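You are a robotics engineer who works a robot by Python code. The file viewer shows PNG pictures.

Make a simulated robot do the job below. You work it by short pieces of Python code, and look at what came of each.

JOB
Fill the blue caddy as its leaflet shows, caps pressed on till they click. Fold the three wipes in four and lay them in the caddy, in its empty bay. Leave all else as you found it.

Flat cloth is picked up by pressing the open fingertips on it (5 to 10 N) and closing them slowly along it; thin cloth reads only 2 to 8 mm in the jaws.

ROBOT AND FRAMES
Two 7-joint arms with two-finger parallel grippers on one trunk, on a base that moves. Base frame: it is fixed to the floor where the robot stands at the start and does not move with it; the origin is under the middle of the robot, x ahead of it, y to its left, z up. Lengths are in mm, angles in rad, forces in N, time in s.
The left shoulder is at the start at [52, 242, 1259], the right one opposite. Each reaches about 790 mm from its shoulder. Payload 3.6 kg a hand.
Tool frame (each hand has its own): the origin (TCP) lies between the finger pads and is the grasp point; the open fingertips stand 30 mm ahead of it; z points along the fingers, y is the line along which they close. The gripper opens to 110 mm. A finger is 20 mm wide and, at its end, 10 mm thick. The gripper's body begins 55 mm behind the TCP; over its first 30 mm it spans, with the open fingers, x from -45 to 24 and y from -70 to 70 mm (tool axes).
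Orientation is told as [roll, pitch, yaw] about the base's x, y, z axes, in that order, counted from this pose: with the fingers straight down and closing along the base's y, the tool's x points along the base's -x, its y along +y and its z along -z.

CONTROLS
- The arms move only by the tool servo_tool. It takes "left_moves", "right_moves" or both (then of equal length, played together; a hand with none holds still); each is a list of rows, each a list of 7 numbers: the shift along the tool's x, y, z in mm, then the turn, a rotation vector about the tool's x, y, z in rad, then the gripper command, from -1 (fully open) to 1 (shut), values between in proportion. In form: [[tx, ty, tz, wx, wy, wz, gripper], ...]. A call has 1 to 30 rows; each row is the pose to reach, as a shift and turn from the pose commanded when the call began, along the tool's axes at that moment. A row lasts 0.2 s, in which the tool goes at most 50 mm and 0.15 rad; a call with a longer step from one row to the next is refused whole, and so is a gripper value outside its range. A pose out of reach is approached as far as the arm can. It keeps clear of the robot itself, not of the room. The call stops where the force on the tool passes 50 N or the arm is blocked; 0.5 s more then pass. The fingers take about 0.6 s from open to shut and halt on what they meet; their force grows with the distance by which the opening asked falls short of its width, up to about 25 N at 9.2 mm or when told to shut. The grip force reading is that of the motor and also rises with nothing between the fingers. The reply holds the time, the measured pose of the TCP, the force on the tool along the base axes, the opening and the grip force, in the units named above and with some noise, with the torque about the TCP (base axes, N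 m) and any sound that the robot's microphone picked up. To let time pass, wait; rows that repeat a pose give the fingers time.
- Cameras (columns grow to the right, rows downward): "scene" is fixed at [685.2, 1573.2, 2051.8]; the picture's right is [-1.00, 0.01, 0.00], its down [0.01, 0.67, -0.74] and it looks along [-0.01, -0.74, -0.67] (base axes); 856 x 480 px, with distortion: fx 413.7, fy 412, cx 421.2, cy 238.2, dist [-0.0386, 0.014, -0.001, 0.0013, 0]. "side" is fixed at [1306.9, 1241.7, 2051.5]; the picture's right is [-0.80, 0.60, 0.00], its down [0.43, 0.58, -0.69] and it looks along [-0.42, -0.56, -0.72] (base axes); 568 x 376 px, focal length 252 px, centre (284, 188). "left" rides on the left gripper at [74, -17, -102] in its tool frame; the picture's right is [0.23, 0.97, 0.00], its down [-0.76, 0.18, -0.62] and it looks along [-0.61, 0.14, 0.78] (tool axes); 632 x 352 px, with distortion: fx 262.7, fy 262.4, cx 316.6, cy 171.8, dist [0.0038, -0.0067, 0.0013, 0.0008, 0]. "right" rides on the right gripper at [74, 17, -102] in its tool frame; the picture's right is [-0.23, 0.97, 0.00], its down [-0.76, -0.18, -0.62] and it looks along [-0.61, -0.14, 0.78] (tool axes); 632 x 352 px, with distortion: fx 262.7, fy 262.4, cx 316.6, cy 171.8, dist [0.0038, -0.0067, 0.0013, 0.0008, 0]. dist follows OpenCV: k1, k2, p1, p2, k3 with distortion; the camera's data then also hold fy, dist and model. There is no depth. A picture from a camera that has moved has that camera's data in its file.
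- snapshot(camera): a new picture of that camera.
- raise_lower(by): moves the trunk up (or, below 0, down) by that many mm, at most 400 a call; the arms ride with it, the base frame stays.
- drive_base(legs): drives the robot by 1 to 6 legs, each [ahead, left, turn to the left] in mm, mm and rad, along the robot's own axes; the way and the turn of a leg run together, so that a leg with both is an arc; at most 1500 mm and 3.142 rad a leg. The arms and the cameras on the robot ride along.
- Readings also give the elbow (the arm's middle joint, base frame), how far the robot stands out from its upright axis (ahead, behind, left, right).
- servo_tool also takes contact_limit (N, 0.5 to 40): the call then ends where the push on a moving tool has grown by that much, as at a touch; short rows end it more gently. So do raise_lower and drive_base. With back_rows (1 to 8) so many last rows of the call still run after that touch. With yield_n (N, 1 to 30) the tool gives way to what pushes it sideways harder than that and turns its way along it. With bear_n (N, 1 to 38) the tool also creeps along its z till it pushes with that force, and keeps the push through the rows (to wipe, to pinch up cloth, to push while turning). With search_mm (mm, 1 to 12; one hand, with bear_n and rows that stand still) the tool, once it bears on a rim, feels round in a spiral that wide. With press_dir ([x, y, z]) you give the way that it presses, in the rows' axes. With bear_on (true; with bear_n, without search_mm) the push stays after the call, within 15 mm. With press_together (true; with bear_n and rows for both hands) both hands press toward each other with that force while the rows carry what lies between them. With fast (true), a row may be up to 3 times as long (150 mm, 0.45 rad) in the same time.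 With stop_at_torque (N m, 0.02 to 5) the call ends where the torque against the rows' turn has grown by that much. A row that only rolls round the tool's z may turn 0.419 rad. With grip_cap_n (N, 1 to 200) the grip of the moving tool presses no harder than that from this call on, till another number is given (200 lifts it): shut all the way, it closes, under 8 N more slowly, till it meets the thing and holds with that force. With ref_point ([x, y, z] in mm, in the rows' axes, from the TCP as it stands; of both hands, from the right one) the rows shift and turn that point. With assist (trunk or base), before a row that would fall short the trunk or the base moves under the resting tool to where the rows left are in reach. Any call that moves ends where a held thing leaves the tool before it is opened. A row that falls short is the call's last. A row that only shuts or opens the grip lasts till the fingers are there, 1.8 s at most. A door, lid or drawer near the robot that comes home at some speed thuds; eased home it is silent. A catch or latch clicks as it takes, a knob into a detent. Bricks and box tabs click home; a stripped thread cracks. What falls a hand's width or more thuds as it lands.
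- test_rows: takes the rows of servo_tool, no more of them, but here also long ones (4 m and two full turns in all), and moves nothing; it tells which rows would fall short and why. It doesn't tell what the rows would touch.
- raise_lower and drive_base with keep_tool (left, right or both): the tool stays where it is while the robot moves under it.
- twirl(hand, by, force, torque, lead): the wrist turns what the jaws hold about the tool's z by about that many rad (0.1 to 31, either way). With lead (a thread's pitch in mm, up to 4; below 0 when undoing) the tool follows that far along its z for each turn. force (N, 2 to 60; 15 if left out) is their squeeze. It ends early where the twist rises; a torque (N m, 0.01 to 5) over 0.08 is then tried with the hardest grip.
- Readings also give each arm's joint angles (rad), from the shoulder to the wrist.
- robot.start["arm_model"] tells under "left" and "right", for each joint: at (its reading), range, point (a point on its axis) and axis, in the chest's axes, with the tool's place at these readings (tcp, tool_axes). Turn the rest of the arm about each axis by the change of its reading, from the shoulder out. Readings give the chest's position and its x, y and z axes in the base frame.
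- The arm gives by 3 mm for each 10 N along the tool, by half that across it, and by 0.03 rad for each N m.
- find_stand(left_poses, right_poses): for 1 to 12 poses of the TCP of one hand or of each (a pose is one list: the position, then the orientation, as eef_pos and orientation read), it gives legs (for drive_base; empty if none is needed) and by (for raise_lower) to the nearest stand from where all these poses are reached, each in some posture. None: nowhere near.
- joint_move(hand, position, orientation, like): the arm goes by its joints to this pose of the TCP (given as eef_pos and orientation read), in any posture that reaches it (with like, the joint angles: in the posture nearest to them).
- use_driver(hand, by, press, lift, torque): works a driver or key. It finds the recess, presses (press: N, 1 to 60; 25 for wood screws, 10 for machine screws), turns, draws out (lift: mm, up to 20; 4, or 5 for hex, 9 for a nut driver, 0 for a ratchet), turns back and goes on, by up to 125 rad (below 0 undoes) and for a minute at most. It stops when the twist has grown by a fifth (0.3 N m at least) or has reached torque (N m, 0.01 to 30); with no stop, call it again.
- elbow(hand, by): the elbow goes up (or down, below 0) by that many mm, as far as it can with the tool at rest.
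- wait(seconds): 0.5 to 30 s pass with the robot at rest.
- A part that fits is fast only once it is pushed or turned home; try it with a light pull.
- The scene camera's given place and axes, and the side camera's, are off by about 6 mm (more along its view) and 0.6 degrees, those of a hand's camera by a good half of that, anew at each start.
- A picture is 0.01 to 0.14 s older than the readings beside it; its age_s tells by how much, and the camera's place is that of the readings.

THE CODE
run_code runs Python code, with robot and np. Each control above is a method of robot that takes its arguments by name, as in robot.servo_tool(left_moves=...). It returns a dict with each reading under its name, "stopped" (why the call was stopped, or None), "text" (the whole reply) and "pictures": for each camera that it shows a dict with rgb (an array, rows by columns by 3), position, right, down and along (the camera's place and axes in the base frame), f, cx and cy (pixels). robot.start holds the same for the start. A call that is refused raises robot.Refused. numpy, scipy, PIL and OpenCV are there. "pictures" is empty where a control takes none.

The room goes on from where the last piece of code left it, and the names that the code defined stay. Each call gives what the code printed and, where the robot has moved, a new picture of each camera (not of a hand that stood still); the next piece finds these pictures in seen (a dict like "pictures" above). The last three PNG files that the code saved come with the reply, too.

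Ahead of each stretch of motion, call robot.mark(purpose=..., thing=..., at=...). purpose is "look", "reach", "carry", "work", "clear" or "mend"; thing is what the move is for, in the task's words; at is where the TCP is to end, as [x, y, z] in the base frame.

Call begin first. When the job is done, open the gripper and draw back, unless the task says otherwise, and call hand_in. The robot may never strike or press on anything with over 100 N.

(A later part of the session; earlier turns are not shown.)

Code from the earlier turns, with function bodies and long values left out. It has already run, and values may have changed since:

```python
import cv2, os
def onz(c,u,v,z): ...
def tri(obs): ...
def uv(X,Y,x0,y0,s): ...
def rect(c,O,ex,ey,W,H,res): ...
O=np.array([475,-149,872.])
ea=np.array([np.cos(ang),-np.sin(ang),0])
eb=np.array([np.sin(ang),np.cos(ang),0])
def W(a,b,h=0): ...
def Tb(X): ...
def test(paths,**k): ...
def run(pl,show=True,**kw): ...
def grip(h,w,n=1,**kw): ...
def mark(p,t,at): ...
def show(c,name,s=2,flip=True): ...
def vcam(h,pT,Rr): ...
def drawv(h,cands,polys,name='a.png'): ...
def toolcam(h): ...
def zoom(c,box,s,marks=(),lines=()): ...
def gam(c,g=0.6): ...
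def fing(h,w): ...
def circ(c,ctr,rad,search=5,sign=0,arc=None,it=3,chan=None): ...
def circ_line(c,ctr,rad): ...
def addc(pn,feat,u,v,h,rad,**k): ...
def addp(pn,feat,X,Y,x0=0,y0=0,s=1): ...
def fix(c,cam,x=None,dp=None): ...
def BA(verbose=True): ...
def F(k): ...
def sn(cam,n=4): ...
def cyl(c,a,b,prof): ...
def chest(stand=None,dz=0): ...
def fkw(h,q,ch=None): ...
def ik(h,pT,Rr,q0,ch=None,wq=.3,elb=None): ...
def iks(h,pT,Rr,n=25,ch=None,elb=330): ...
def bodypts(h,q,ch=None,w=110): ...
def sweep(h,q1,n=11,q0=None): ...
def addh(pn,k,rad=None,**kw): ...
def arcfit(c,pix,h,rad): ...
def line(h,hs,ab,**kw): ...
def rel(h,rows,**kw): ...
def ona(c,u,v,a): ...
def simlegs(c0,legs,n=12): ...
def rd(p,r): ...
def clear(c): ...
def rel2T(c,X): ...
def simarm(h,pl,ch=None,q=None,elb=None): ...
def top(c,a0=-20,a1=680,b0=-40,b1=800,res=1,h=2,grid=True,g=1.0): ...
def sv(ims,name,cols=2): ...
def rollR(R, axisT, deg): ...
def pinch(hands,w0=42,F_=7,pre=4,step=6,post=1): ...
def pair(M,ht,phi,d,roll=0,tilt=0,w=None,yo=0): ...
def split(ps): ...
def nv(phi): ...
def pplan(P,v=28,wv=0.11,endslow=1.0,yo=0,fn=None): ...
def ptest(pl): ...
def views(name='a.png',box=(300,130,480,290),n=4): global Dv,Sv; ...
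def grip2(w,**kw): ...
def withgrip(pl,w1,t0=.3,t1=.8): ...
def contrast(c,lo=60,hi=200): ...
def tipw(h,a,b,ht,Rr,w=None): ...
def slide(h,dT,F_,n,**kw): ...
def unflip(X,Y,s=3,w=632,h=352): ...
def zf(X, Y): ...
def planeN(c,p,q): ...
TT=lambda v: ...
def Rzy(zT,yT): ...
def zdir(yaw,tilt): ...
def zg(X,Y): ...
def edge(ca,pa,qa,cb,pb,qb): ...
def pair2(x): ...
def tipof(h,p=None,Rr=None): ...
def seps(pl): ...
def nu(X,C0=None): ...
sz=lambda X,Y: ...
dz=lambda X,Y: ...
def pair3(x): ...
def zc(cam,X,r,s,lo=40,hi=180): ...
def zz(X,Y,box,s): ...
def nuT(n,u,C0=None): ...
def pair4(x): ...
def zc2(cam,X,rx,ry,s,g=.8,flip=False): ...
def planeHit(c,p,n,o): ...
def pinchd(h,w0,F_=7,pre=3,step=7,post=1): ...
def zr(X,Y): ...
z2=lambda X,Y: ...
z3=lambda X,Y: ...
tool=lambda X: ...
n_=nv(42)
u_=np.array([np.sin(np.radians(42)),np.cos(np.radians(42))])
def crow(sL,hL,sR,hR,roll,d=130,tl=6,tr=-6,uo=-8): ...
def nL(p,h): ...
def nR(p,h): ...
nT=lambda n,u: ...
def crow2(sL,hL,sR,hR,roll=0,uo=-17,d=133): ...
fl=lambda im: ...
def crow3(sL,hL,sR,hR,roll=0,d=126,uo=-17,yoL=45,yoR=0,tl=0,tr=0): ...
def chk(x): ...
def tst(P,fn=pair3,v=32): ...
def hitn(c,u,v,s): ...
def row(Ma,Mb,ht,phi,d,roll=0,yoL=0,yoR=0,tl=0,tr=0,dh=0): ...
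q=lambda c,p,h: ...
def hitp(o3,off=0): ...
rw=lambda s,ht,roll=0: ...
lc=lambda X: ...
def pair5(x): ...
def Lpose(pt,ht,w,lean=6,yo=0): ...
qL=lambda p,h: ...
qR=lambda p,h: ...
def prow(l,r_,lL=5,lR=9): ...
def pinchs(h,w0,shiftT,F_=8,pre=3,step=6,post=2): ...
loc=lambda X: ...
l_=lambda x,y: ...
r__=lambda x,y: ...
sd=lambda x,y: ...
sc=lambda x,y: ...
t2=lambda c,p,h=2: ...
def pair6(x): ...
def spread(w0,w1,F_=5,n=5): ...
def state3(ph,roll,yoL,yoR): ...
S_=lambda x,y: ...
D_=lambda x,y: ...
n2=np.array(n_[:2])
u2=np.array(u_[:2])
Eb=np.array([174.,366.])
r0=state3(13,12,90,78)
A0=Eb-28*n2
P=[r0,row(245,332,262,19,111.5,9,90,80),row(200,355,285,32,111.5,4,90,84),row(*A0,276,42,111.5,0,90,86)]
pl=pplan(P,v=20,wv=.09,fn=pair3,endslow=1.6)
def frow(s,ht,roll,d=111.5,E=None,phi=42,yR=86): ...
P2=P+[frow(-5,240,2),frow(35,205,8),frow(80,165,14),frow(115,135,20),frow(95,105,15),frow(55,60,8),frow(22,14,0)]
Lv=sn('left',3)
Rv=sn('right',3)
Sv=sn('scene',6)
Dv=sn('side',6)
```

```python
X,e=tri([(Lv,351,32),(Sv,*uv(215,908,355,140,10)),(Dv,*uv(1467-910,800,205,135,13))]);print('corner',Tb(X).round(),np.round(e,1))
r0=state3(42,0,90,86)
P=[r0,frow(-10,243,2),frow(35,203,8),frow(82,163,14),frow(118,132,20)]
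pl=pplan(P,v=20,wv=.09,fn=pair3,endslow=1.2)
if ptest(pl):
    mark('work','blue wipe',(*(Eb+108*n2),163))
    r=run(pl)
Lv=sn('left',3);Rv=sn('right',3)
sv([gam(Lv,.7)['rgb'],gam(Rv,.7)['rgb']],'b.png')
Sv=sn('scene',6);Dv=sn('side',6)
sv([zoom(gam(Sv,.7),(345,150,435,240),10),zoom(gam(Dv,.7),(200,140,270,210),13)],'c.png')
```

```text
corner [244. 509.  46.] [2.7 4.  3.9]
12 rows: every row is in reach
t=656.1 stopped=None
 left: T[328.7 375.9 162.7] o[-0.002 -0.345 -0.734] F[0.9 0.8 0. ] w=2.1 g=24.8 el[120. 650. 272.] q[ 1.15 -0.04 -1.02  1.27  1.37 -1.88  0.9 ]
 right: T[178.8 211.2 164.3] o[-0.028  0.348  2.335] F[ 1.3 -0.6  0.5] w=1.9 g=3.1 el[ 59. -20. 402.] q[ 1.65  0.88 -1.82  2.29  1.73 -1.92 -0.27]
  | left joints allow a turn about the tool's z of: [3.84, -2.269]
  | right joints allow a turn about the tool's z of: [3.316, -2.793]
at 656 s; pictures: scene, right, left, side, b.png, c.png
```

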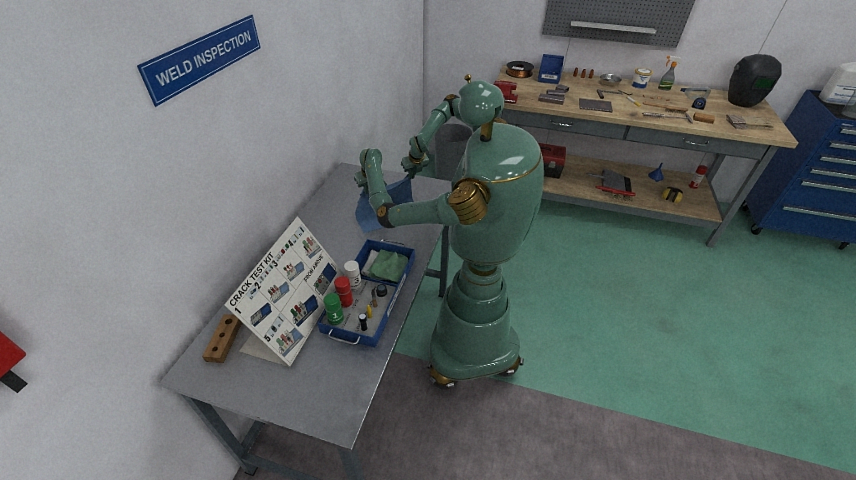

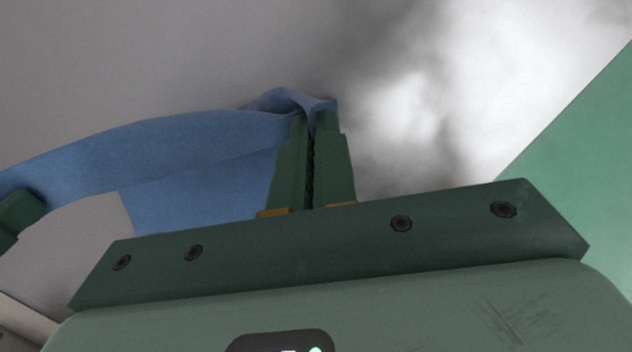

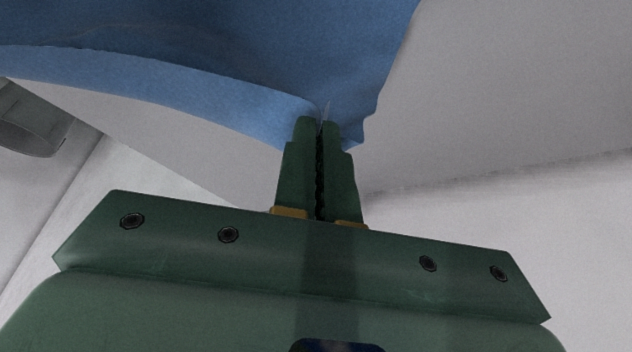

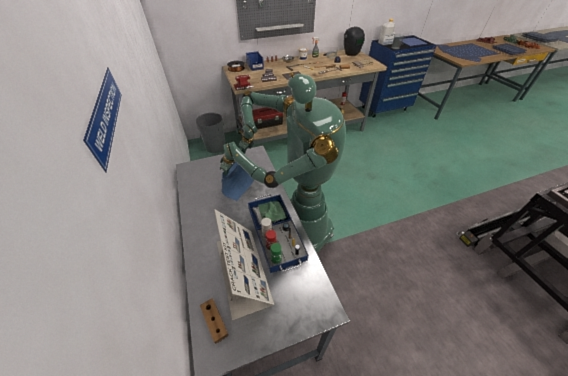

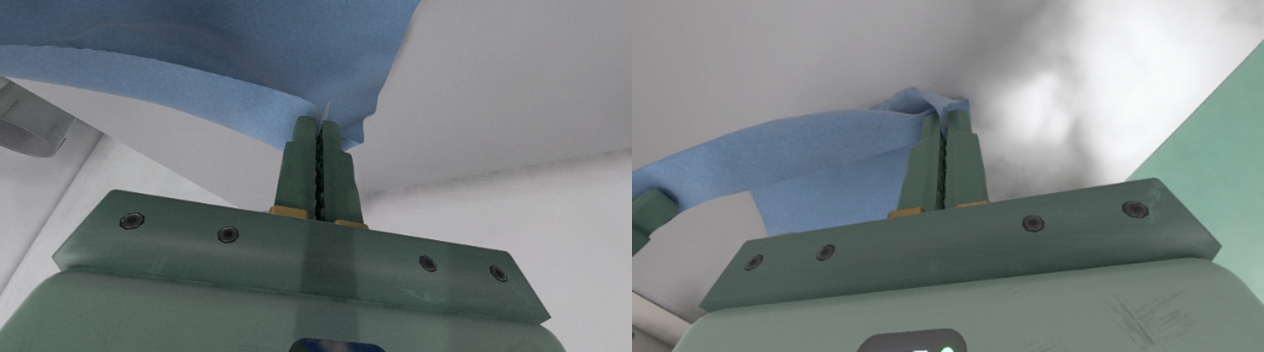

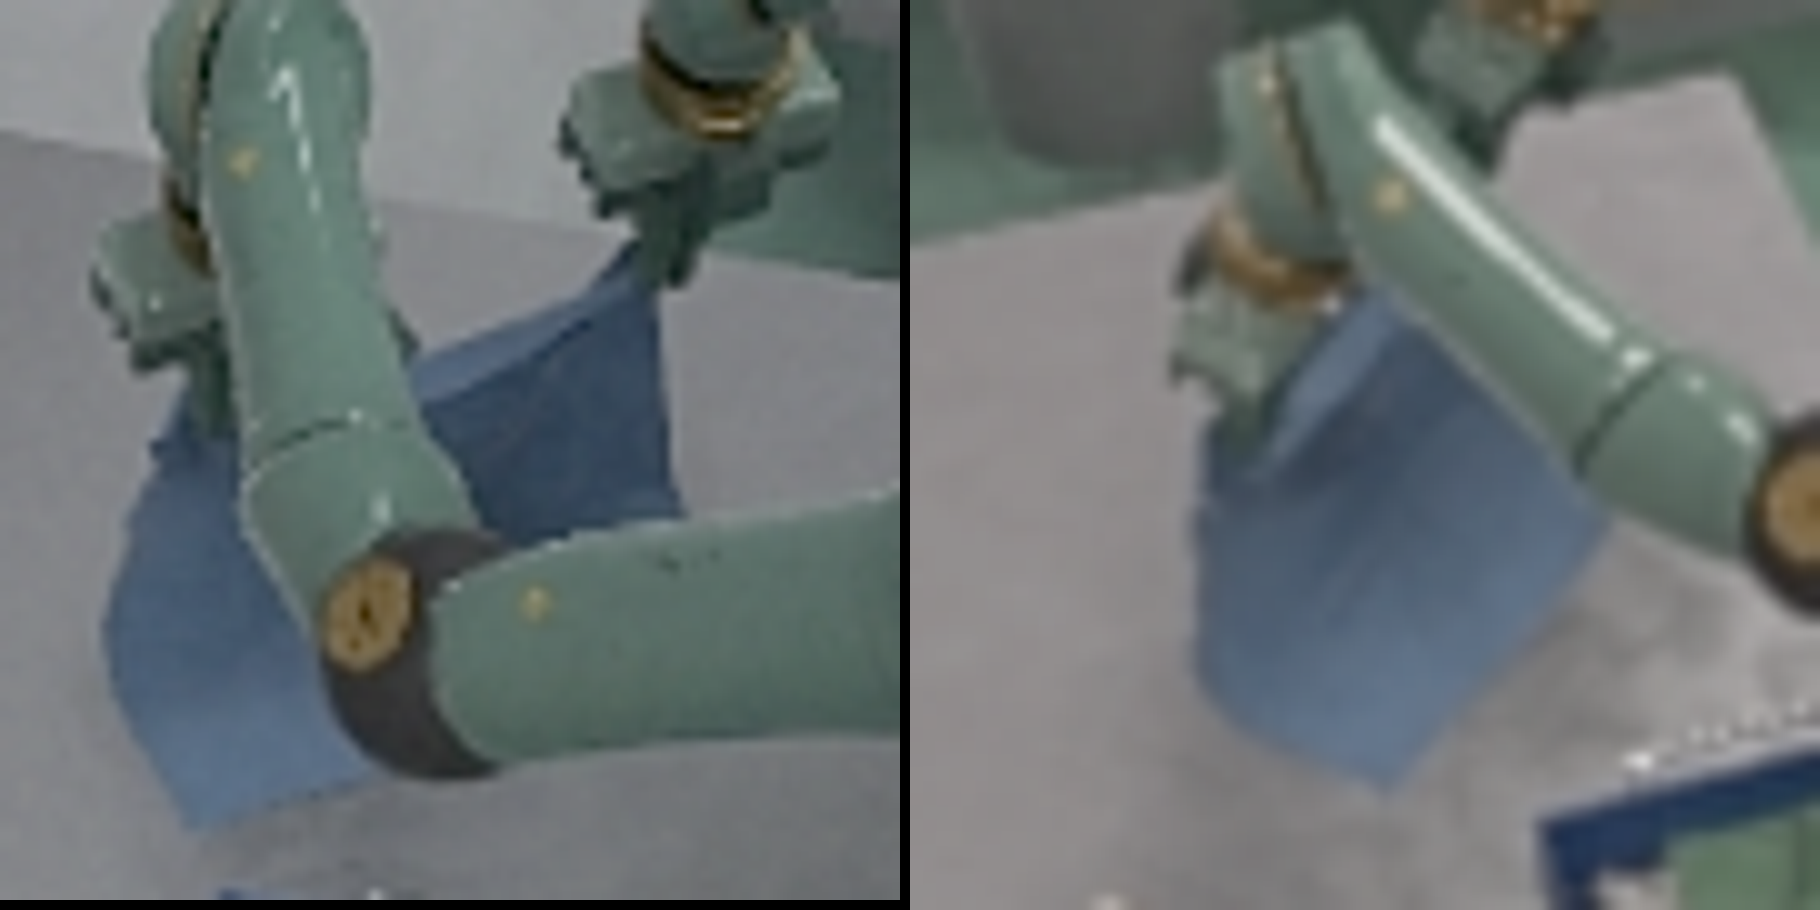

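```python
S_=lambda x,y:(Sv,*uv(x,y,345,150,10));D_=lambda x,y:(Dv,*uv(x-910,y,200,140,13))
def nuE(X): d=Tb(X)[:2]-Eb;return np.array([d@n2,d@u2]).round(0)
for p in ((195,830),(375,775),(150,750),(110,680)): X=onz(*S_(*p),O[2]+2);print('S',p,Tb(X).round(),nuE(X))
for p in ((1388,790),(1500,660),(1612,520),(1280,750),(1200,685)): X=onz(*D_(*p),O[2]+2);print('D',p,Tb(X).round(),nuE(X))
for p in ((119,192),(134,235)): X=onz(Rv,*p,O[2]+2);print('R',p,Tb(X).round(),nuE(X))
for p in ((421,1),(405,35),(392,62)): X=onz(Lv,*p,O[2]+2);print('L',p,Tb(X).round(),nuE(X))
for h in ('left','right'): print(h,nuE(W(*tipof(h))))
sv([top(Sv,50,450,150,550,.45,2,g=.7),top(Dv,50,450,150,550,.45,2,g=.7)],'a.png')
```

```text
S (195, 830) [313. 486.   2.] [ 23. 182.]
S (375, 775) [250. 429.   2.] [15. 98.]
S (150, 750) [353. 442.   2.] [ 82. 176.]
S (110, 680) [389. 402.   2.] [136. 171.]
D (1388, 790) [315. 484.   2.] [ 26. 182.]
D (1500, 660) [244. 418.   2.] [17. 85.]
D (1612, 520) [165. 339.   2.] [ 11. -26.]
D (1280, 750) [359. 440.   2.] [ 88. 179.]
D (1200, 685) [388. 384.   2.] [148. 157.]
R (119, 192) [354. 440.   2.] [ 84. 175.]
R (134, 235) [316. 491.   2.] [ 21. 188.]
L (421, 1) [362. 437.   2.] [ 92. 178.]
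L (405, 35) [384. 419.   2.] [121. 180.]
L (392, 62) [405. 401.   2.] [148. 181.]
left [118. 111.]
right [ 117. -112.]
at 656 s; pictures: a.png
```

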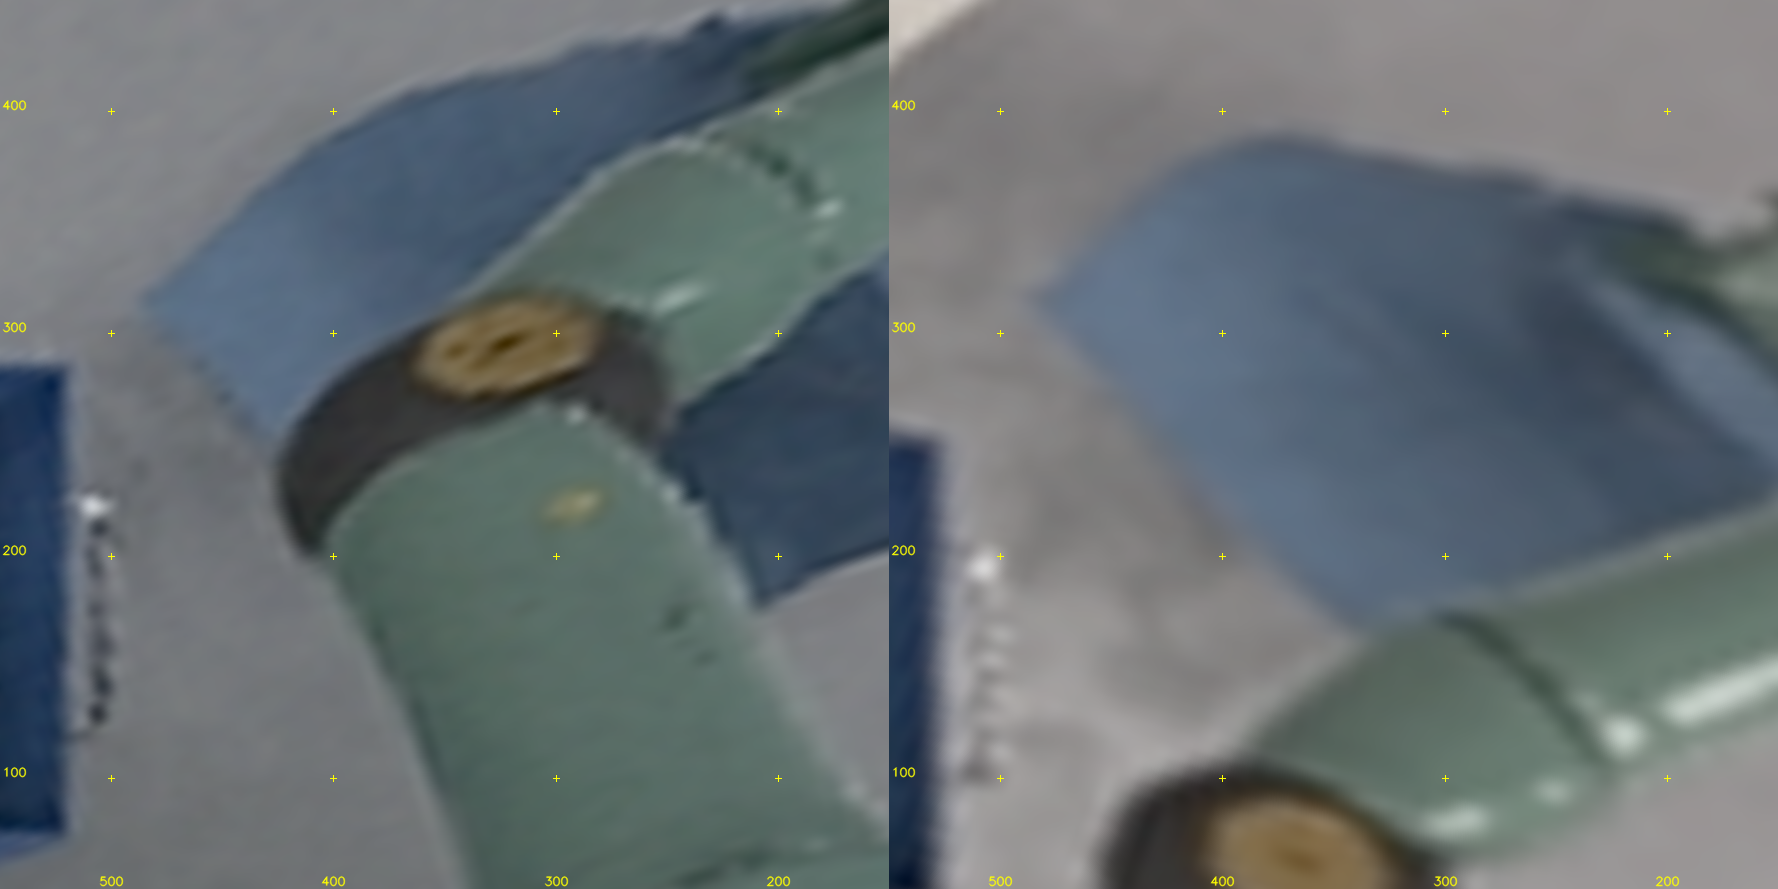

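```python
def grow(nn,uu,ht,phi,roll,d=111.5,yR=86): return row(*(Eb+nn*n2+uu*u2),ht,phi,d,roll,90,yR)
r0=state3(42,20,90,86)
P=[r0,grow(102,10,110,43.5,15),grow(72,19,75,45,8),grow(47,22,42,45.5,2)]
pl=pplan(P,v=16,wv=.08,fn=pair3,endslow=1.2)
if ptest(pl):
    mark('work','blue wipe',(*(Eb+46*n2+22*u2),75))
    r=run(pl)
Lv=sn('left',3);Rv=sn('right',3)
sv([gam(Lv,.7)['rgb'],gam(Rv,.7)['rgb']],'b.png')
Sv=sn('scene',6);Dv=sn('side',6)
sv([top(Sv,50,450,150,550,.45,2,g=.7),top(Dv,50,450,150,550,.45,2,g=.7)],'a.png')
```

```text
10 rows: every row is in reach
t=658.6 stopped=None
 left: T[302.3 430.2  75.7] o[ 0.002 -0.036 -0.793] F[0.5 0.5 0.1] w=2.1 g=24.8 el[110. 656. 252.] q[ 1.08 -0.01 -1.08  1.12  1.5  -2.03  0.83]
 right: T[143.7 273.9  76.3] o[0.    0.033 2.275] F[ 0.7 -0.4  0.5] w=1.9 g=3.7 el[ 72.   7. 341.] q[ 1.39  0.77 -1.78  2.14  1.65 -1.64 -0.35]
  | left joints allow a turn about the tool's z of: [3.84, -2.094]
  | right joints allow a turn about the tool's z of: [3.316, -2.618]
at 659 s; pictures: scene, right, left, side, b.png, a.png
```

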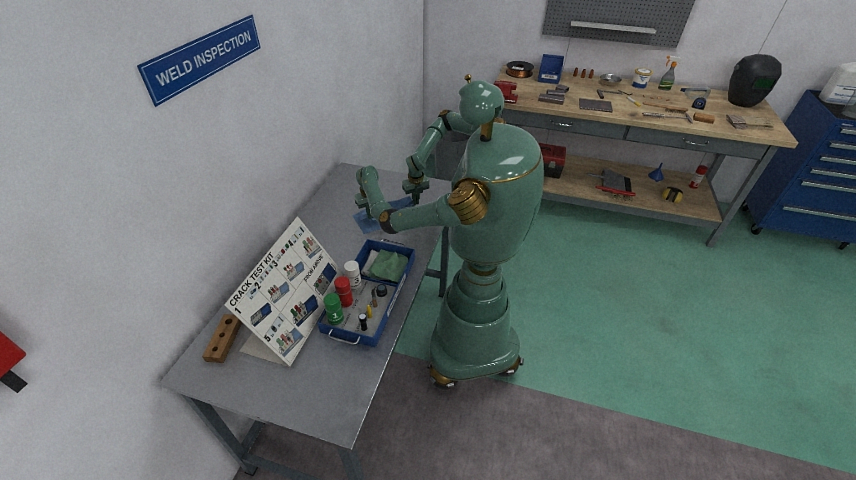

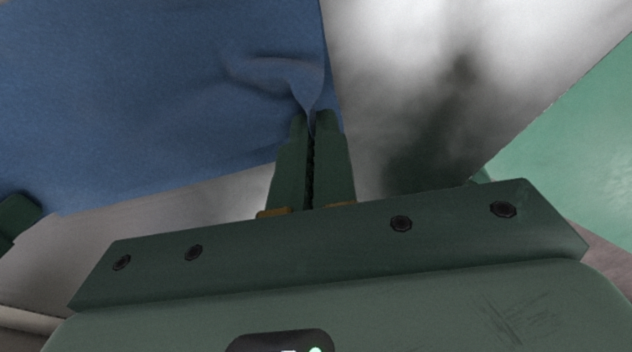

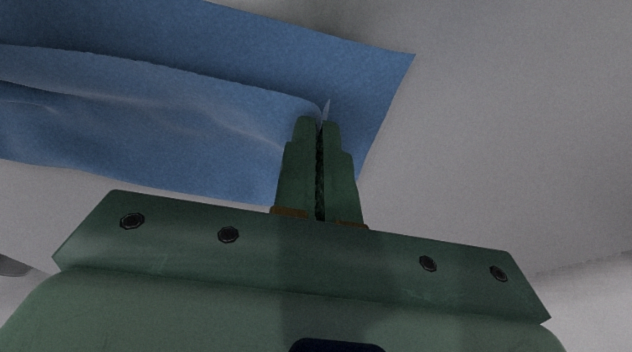

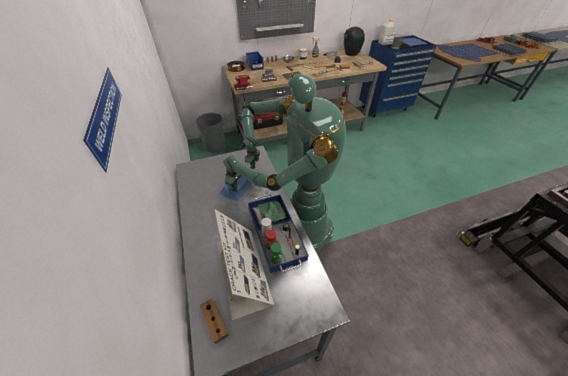

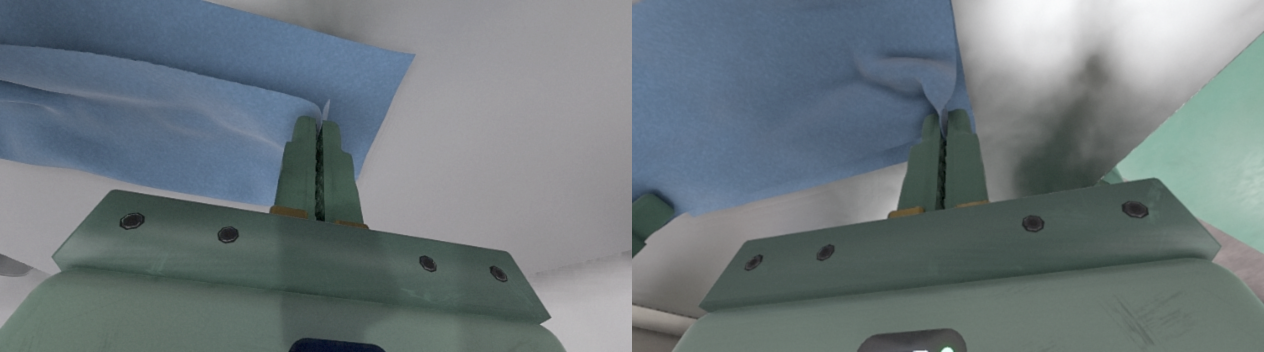

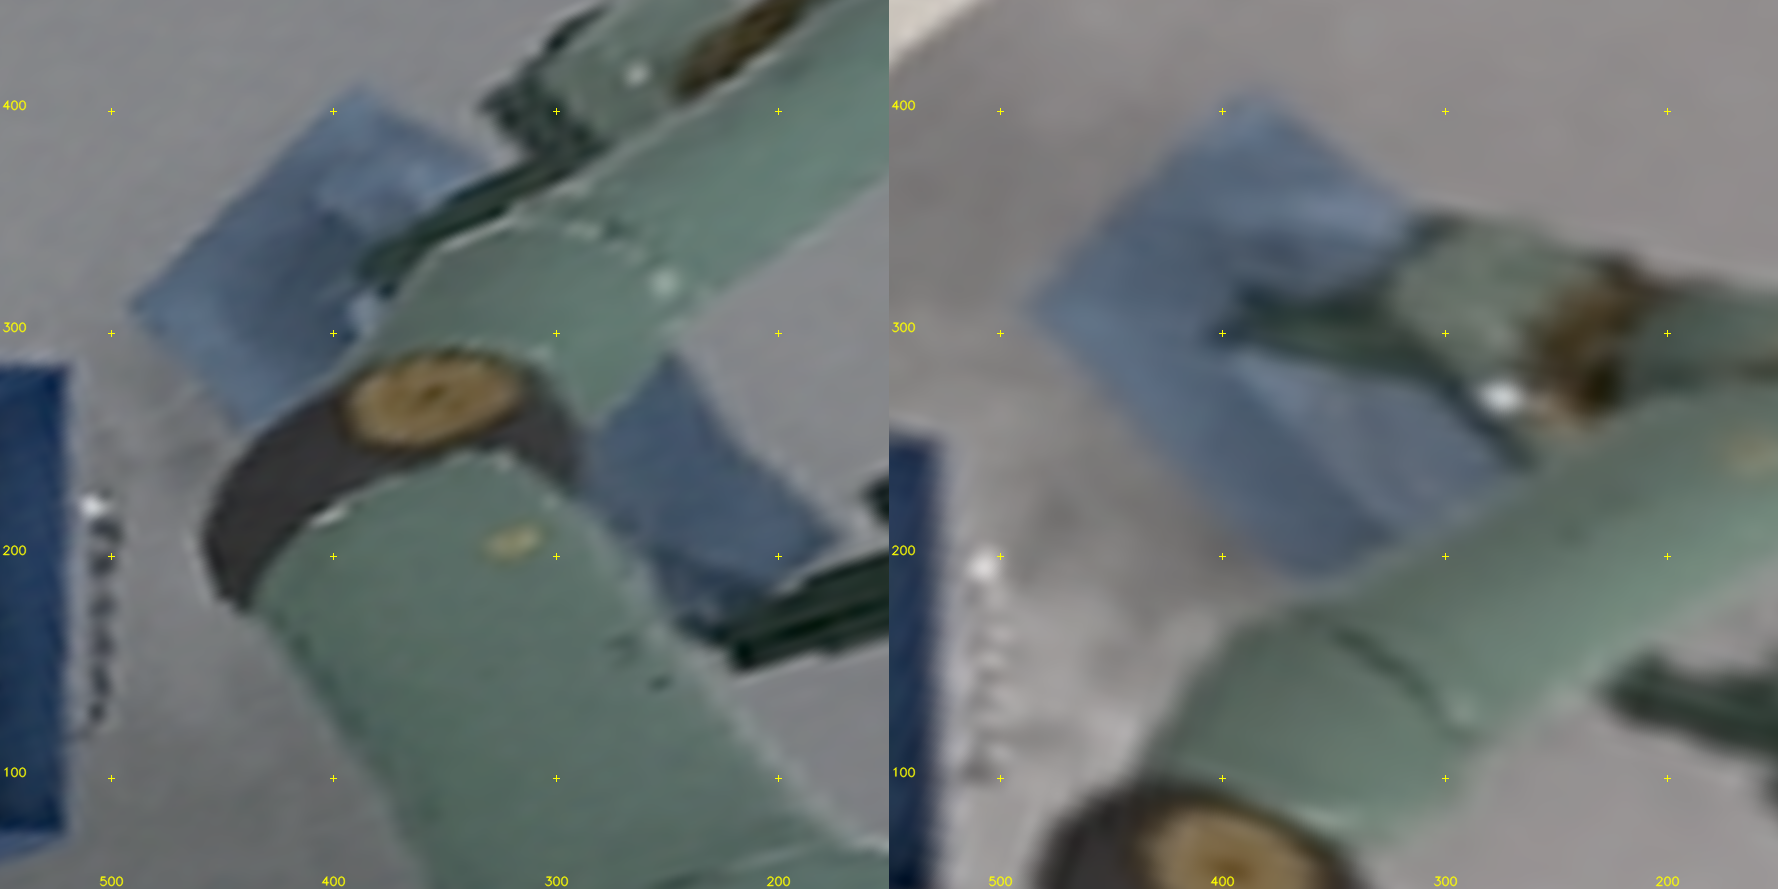

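```python
Lv=sn('left',5);Rv=sn('right',5)
sv([zoom(gam(Lv,.6),(0,0,460,230),4)],'a.png');sv([zoom(gam(Rv,.6),(0,0,460,240),4)],'b.png')
def topnu(c,n0,n1,u0,u1,res,h,g=.65):
    p0=Eb+n1*n2+u1*u2
    N3=ea*n2[0]+eb*n2[1];U3=ea*u2[0]+eb*u2[1]
    im=rect(gam(c,g),W(p0[0],p0[1],h),-U3,-N3,u1-u0,n1-n0,res).copy()
    for nn in range(int(np.ceil(n0/50))*50,int(n1),50):
        y=int(round((n1-nn)/res));cv2.putText(im,str(nn),(2,y-2),0,.45,(255,255,0),1,cv2.LINE_AA)
        for uu in range(int(np.ceil(u0/50))*50,int(u1),50): cv2.drawMarker(im,(int(round((u1-uu)/res)),y),(255,255,0),cv2.MARKER_CROSS,7,1)
    for uu in range(int(np.ceil(u0/50))*50,int(u1),50): cv2.putText(im,str(uu),(int(round((u1-uu)/res))-12,im.shape[0]-4),0,.45,(255,255,0),1,cv2.LINE_AA)
    return im
sv([topnu(Lv,-30,190,-150,220,.4,2),topnu(Rv,-30,190,-150,220,.4,2),topnu(Sv,-30,190,-150,220,.4,2),topnu(Dv,-30,190,-150,220,.4,2)],'c.png')
for h in ('left','right'): print(h,nuE(W(*tipof(h))))
```

```text
left [ 54. 134.]
right [ 40. -89.]
at 659 s; pictures: a.png, b.png, c.png
```

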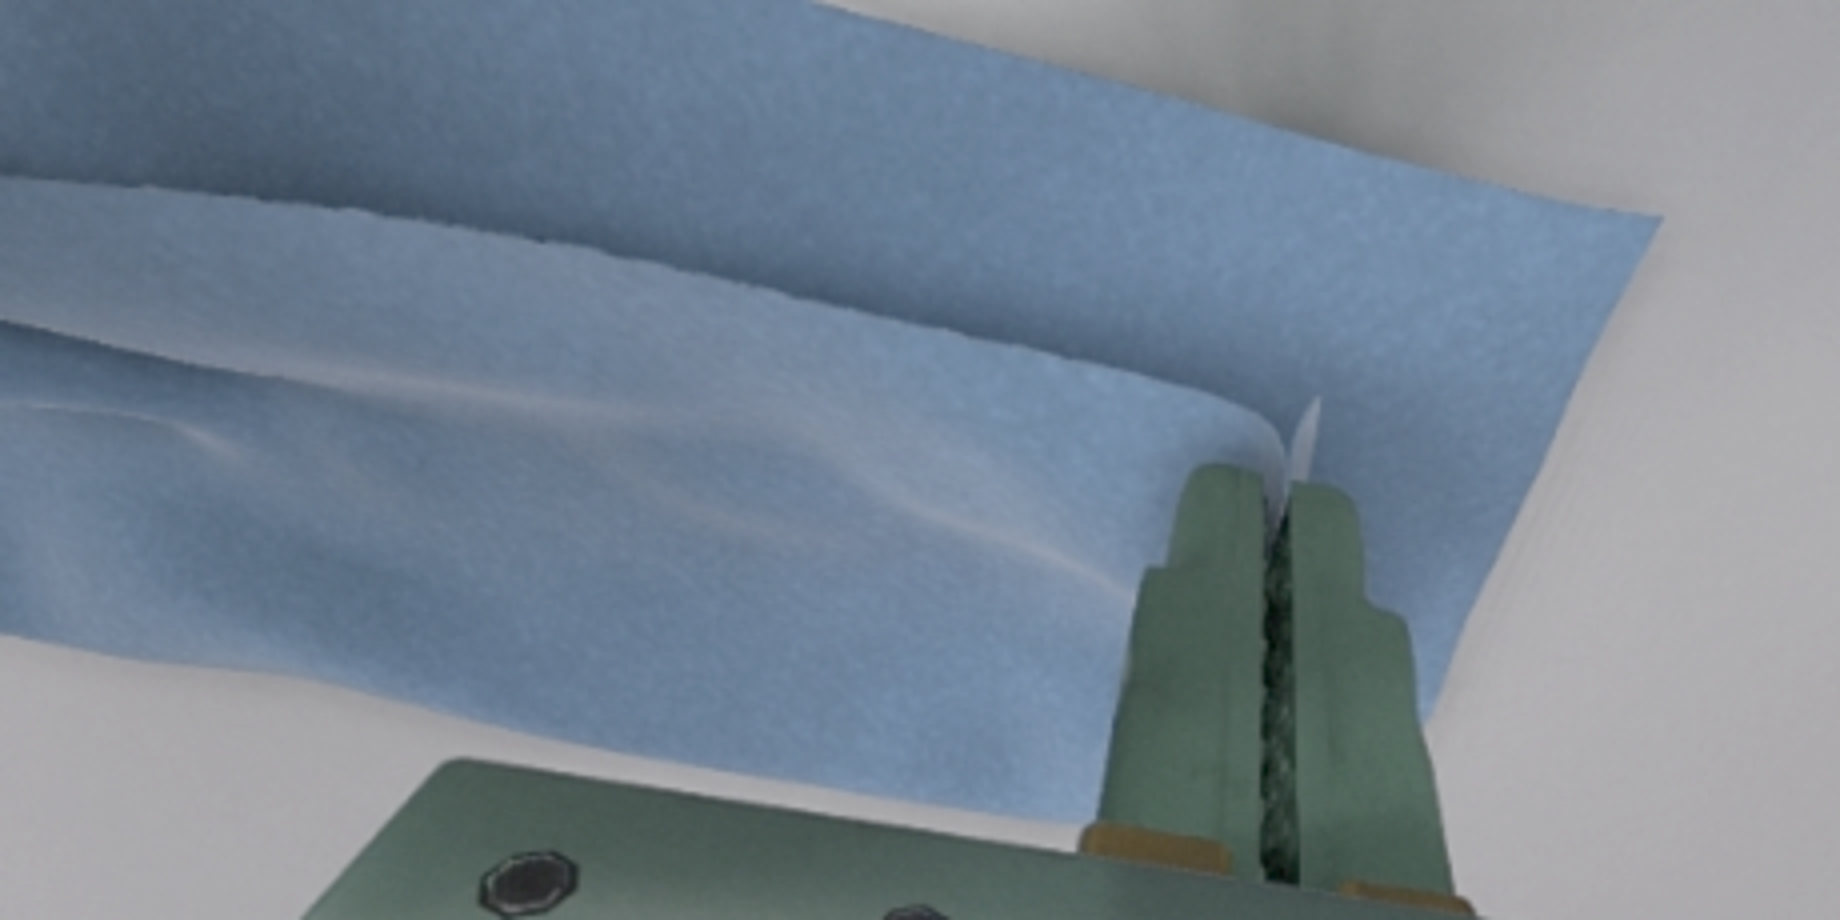

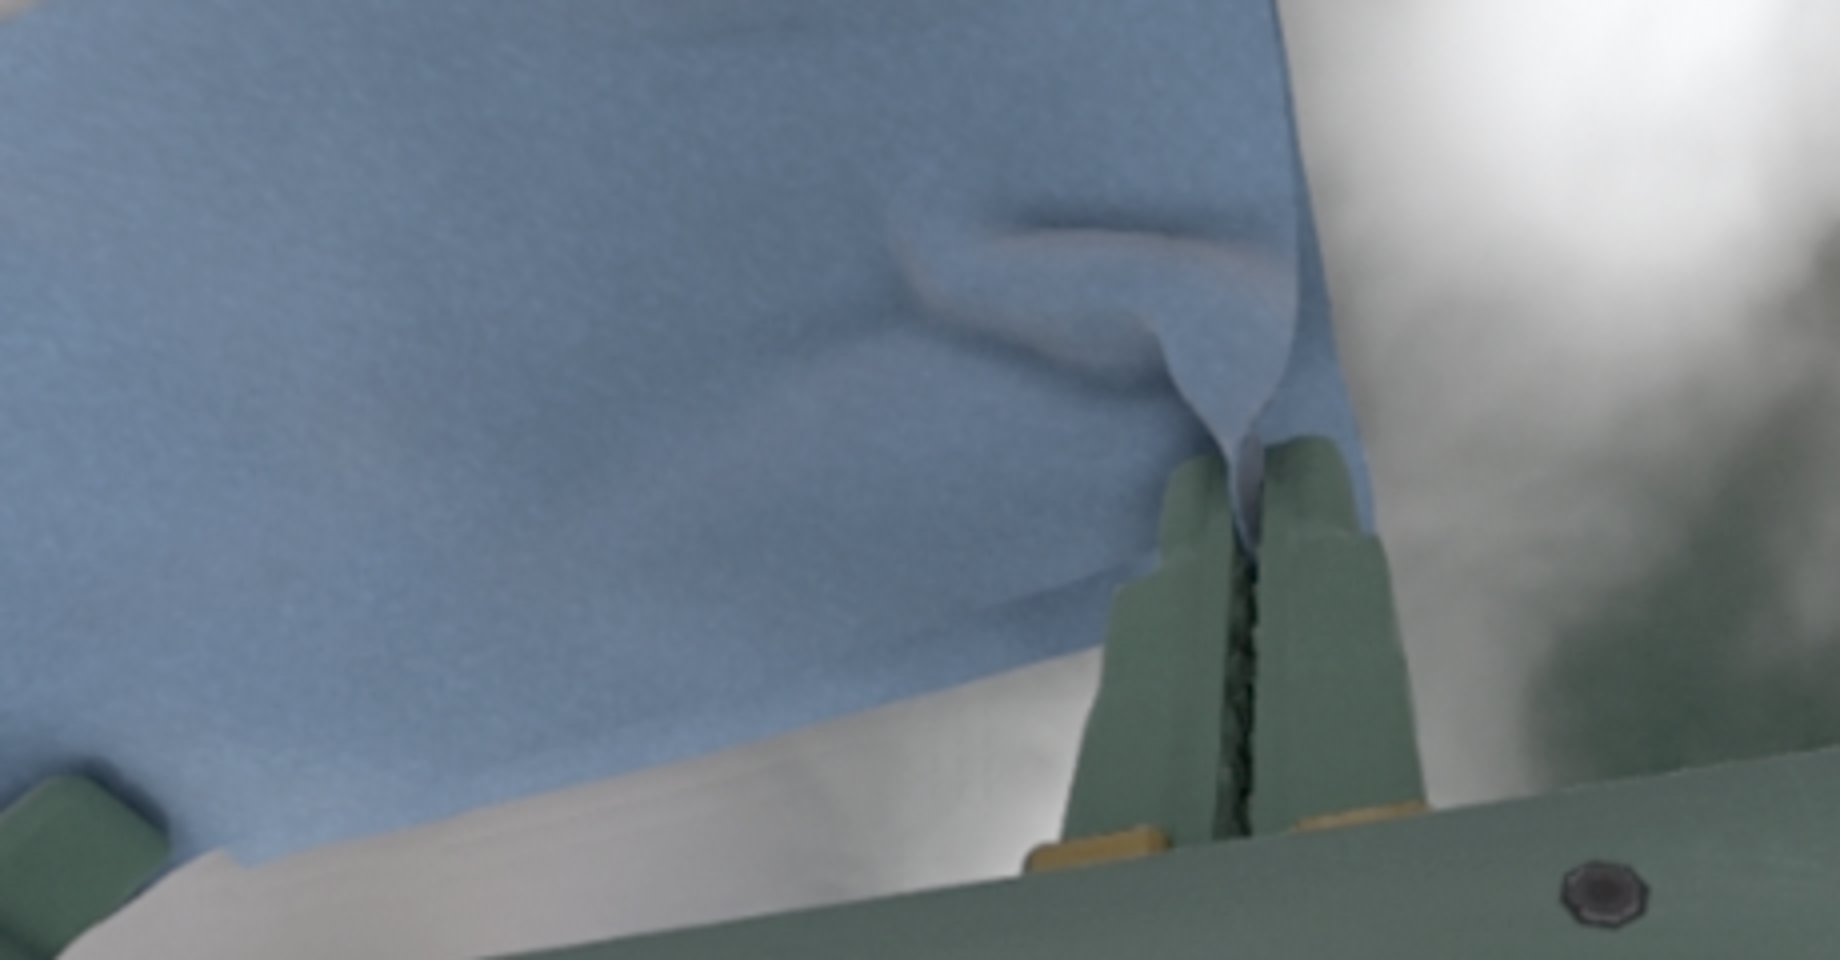

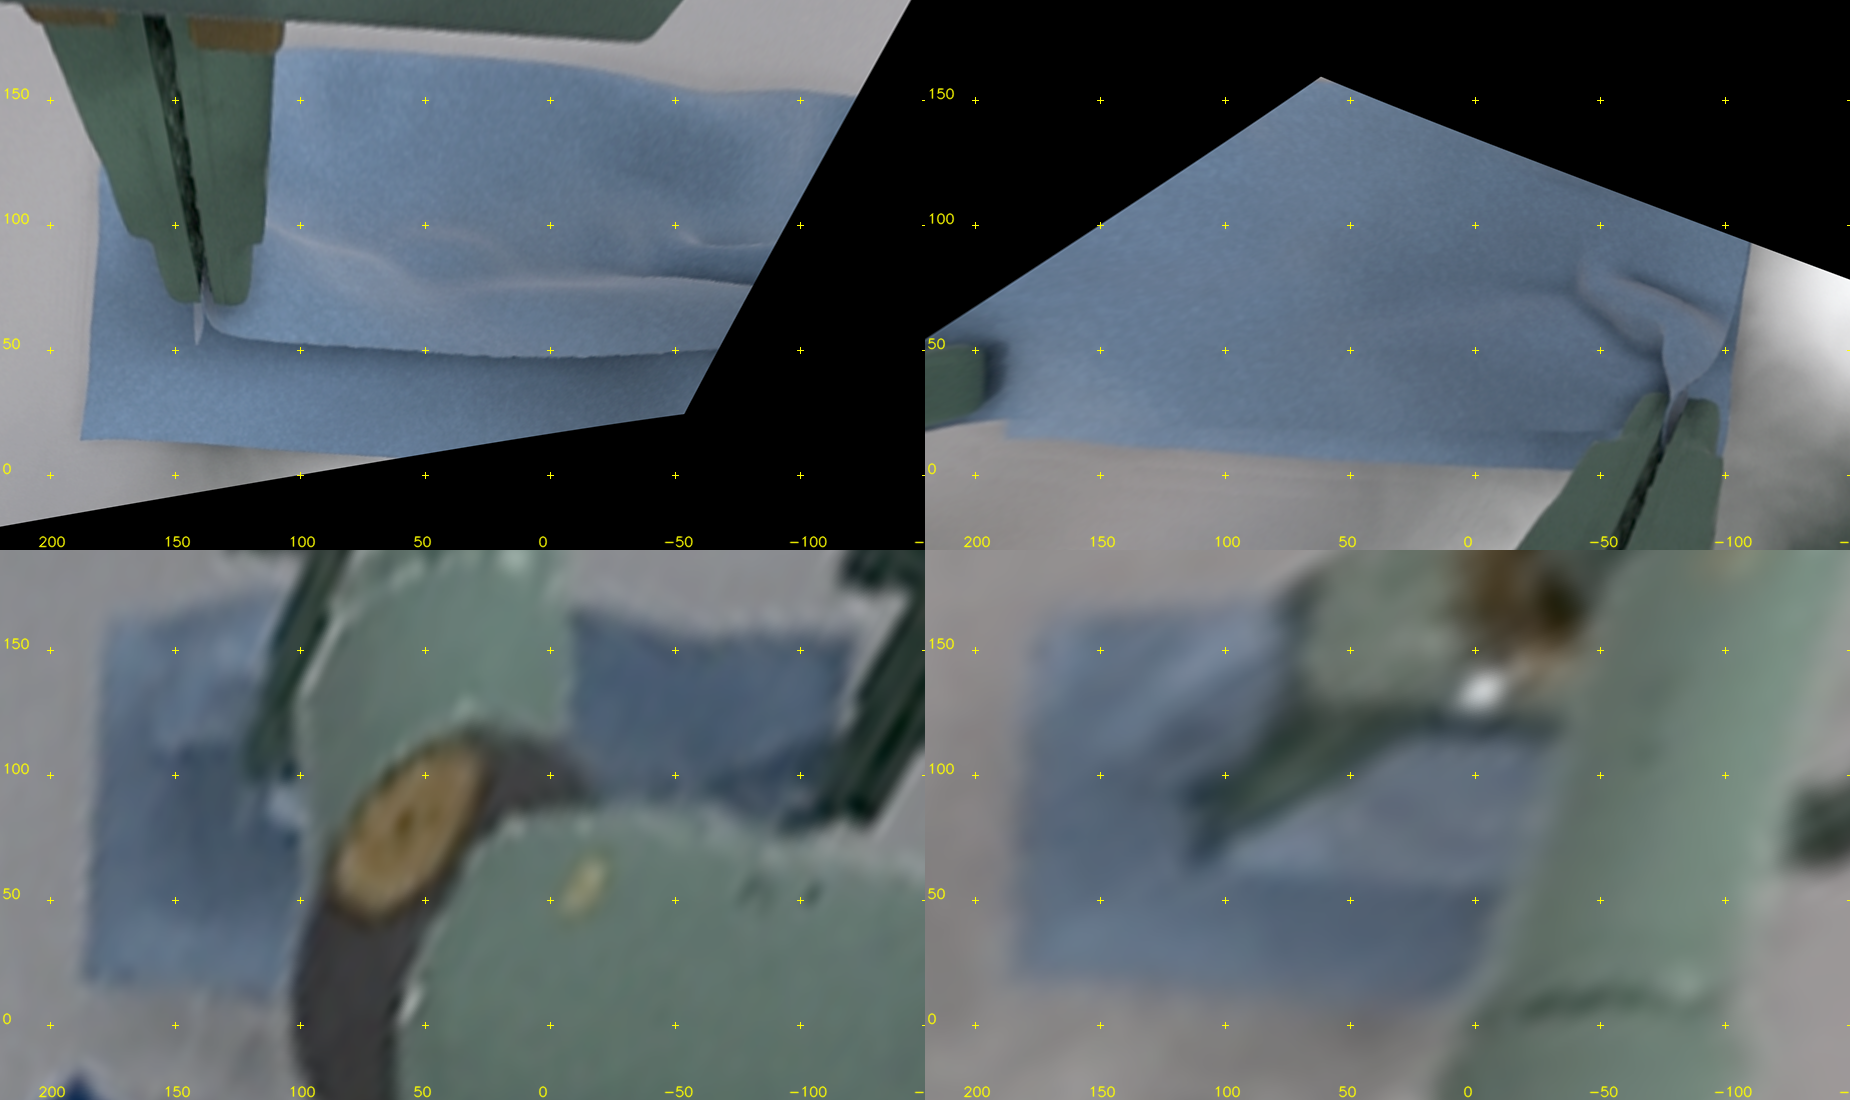

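```python
r0=state3(45.5,2,90,86)
P=[r0,grow(31,25,24,47.6,0.5,112),grow(22,26,8,48.7,0,112.5)]
pl=pplan(P,v=11,wv=.06,fn=pair3,endslow=1.0)
if ptest(pl):
    mark('work','blue wipe',(*(Eb+22*n2+26*u2),42))
    r=run(pl,contact_limit=8)
    mark('clear','blue wipe',(*(Eb+22*n2+26*u2),42))
    r=grip2(26)
Lv=sn('left',3);Rv=sn('right',3)
sv([zoom(gam(Lv,.6),(0,0,460,230),4)],'a.png');sv([zoom(gam(Rv,.6),(0,0,460,240),4)],'b.png')
Sv=sn('scene',5);Dv=sn('side',5)
sv([topnu(Lv,-30,190,-150,220,.4,4),topnu(Rv,-30,190,-150,220,.4,4),topnu(Sv,-30,190,-150,220,.4,4),topnu(Dv,-30,190,-150,220,.4,4)],'c.png')
```

```text
6 rows: every row is in reach
t=661.2 stopped=None
 left: T[293.1 443.9  41.5] o[-0.002  0.002 -0.855] F[0.8 0.8 0.4] w=2.1 g=25.4 el[102. 662. 237.] q[ 1.03  0.   -1.1   1.1   1.46 -1.98  0.72]
 right: T[123.2 296.   42.8] o[-2.000e-03  5.000e-03  2.224e+00] F[ 0.7 -0.1  1. ] w=1.9 g=3.1 el[ 77.  23. 315.] q[ 1.3   0.7  -1.81  2.12  1.55 -1.59 -0.25]
  | left joints allow a turn about the tool's z of: [3.665, -2.269]
  | right joints allow a turn about the tool's z of: [3.142, -2.618]
t=661.8 stopped=None
 left: T[292.3 443.7  40.8] o[-0.002  0.002 -0.855] F[0.9 0.6 0.4] w=26.0 g=0.0 el[101. 661. 237.] q[ 1.03  0.   -1.1   1.1   1.46 -1.98  0.72]
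 right: T[122.8 296.4  42.9] o[-2.000e-03  5.000e-03  2.224e+00] F[ 0.8 -0.5  0.7] w=25.8 g=0.0 el[ 77.  23. 315.] q[ 1.3   0.7  -1.81  2.12  1.55 -1.59 -0.25]
  | left joints allow a turn about the tool's z of: [3.665, -2.269]
  | right joints allow a turn about the tool's z of: [3.142, -2.618]
at 662 s; pictures: scene, right, left, side, a.png, b.png, c.png
```

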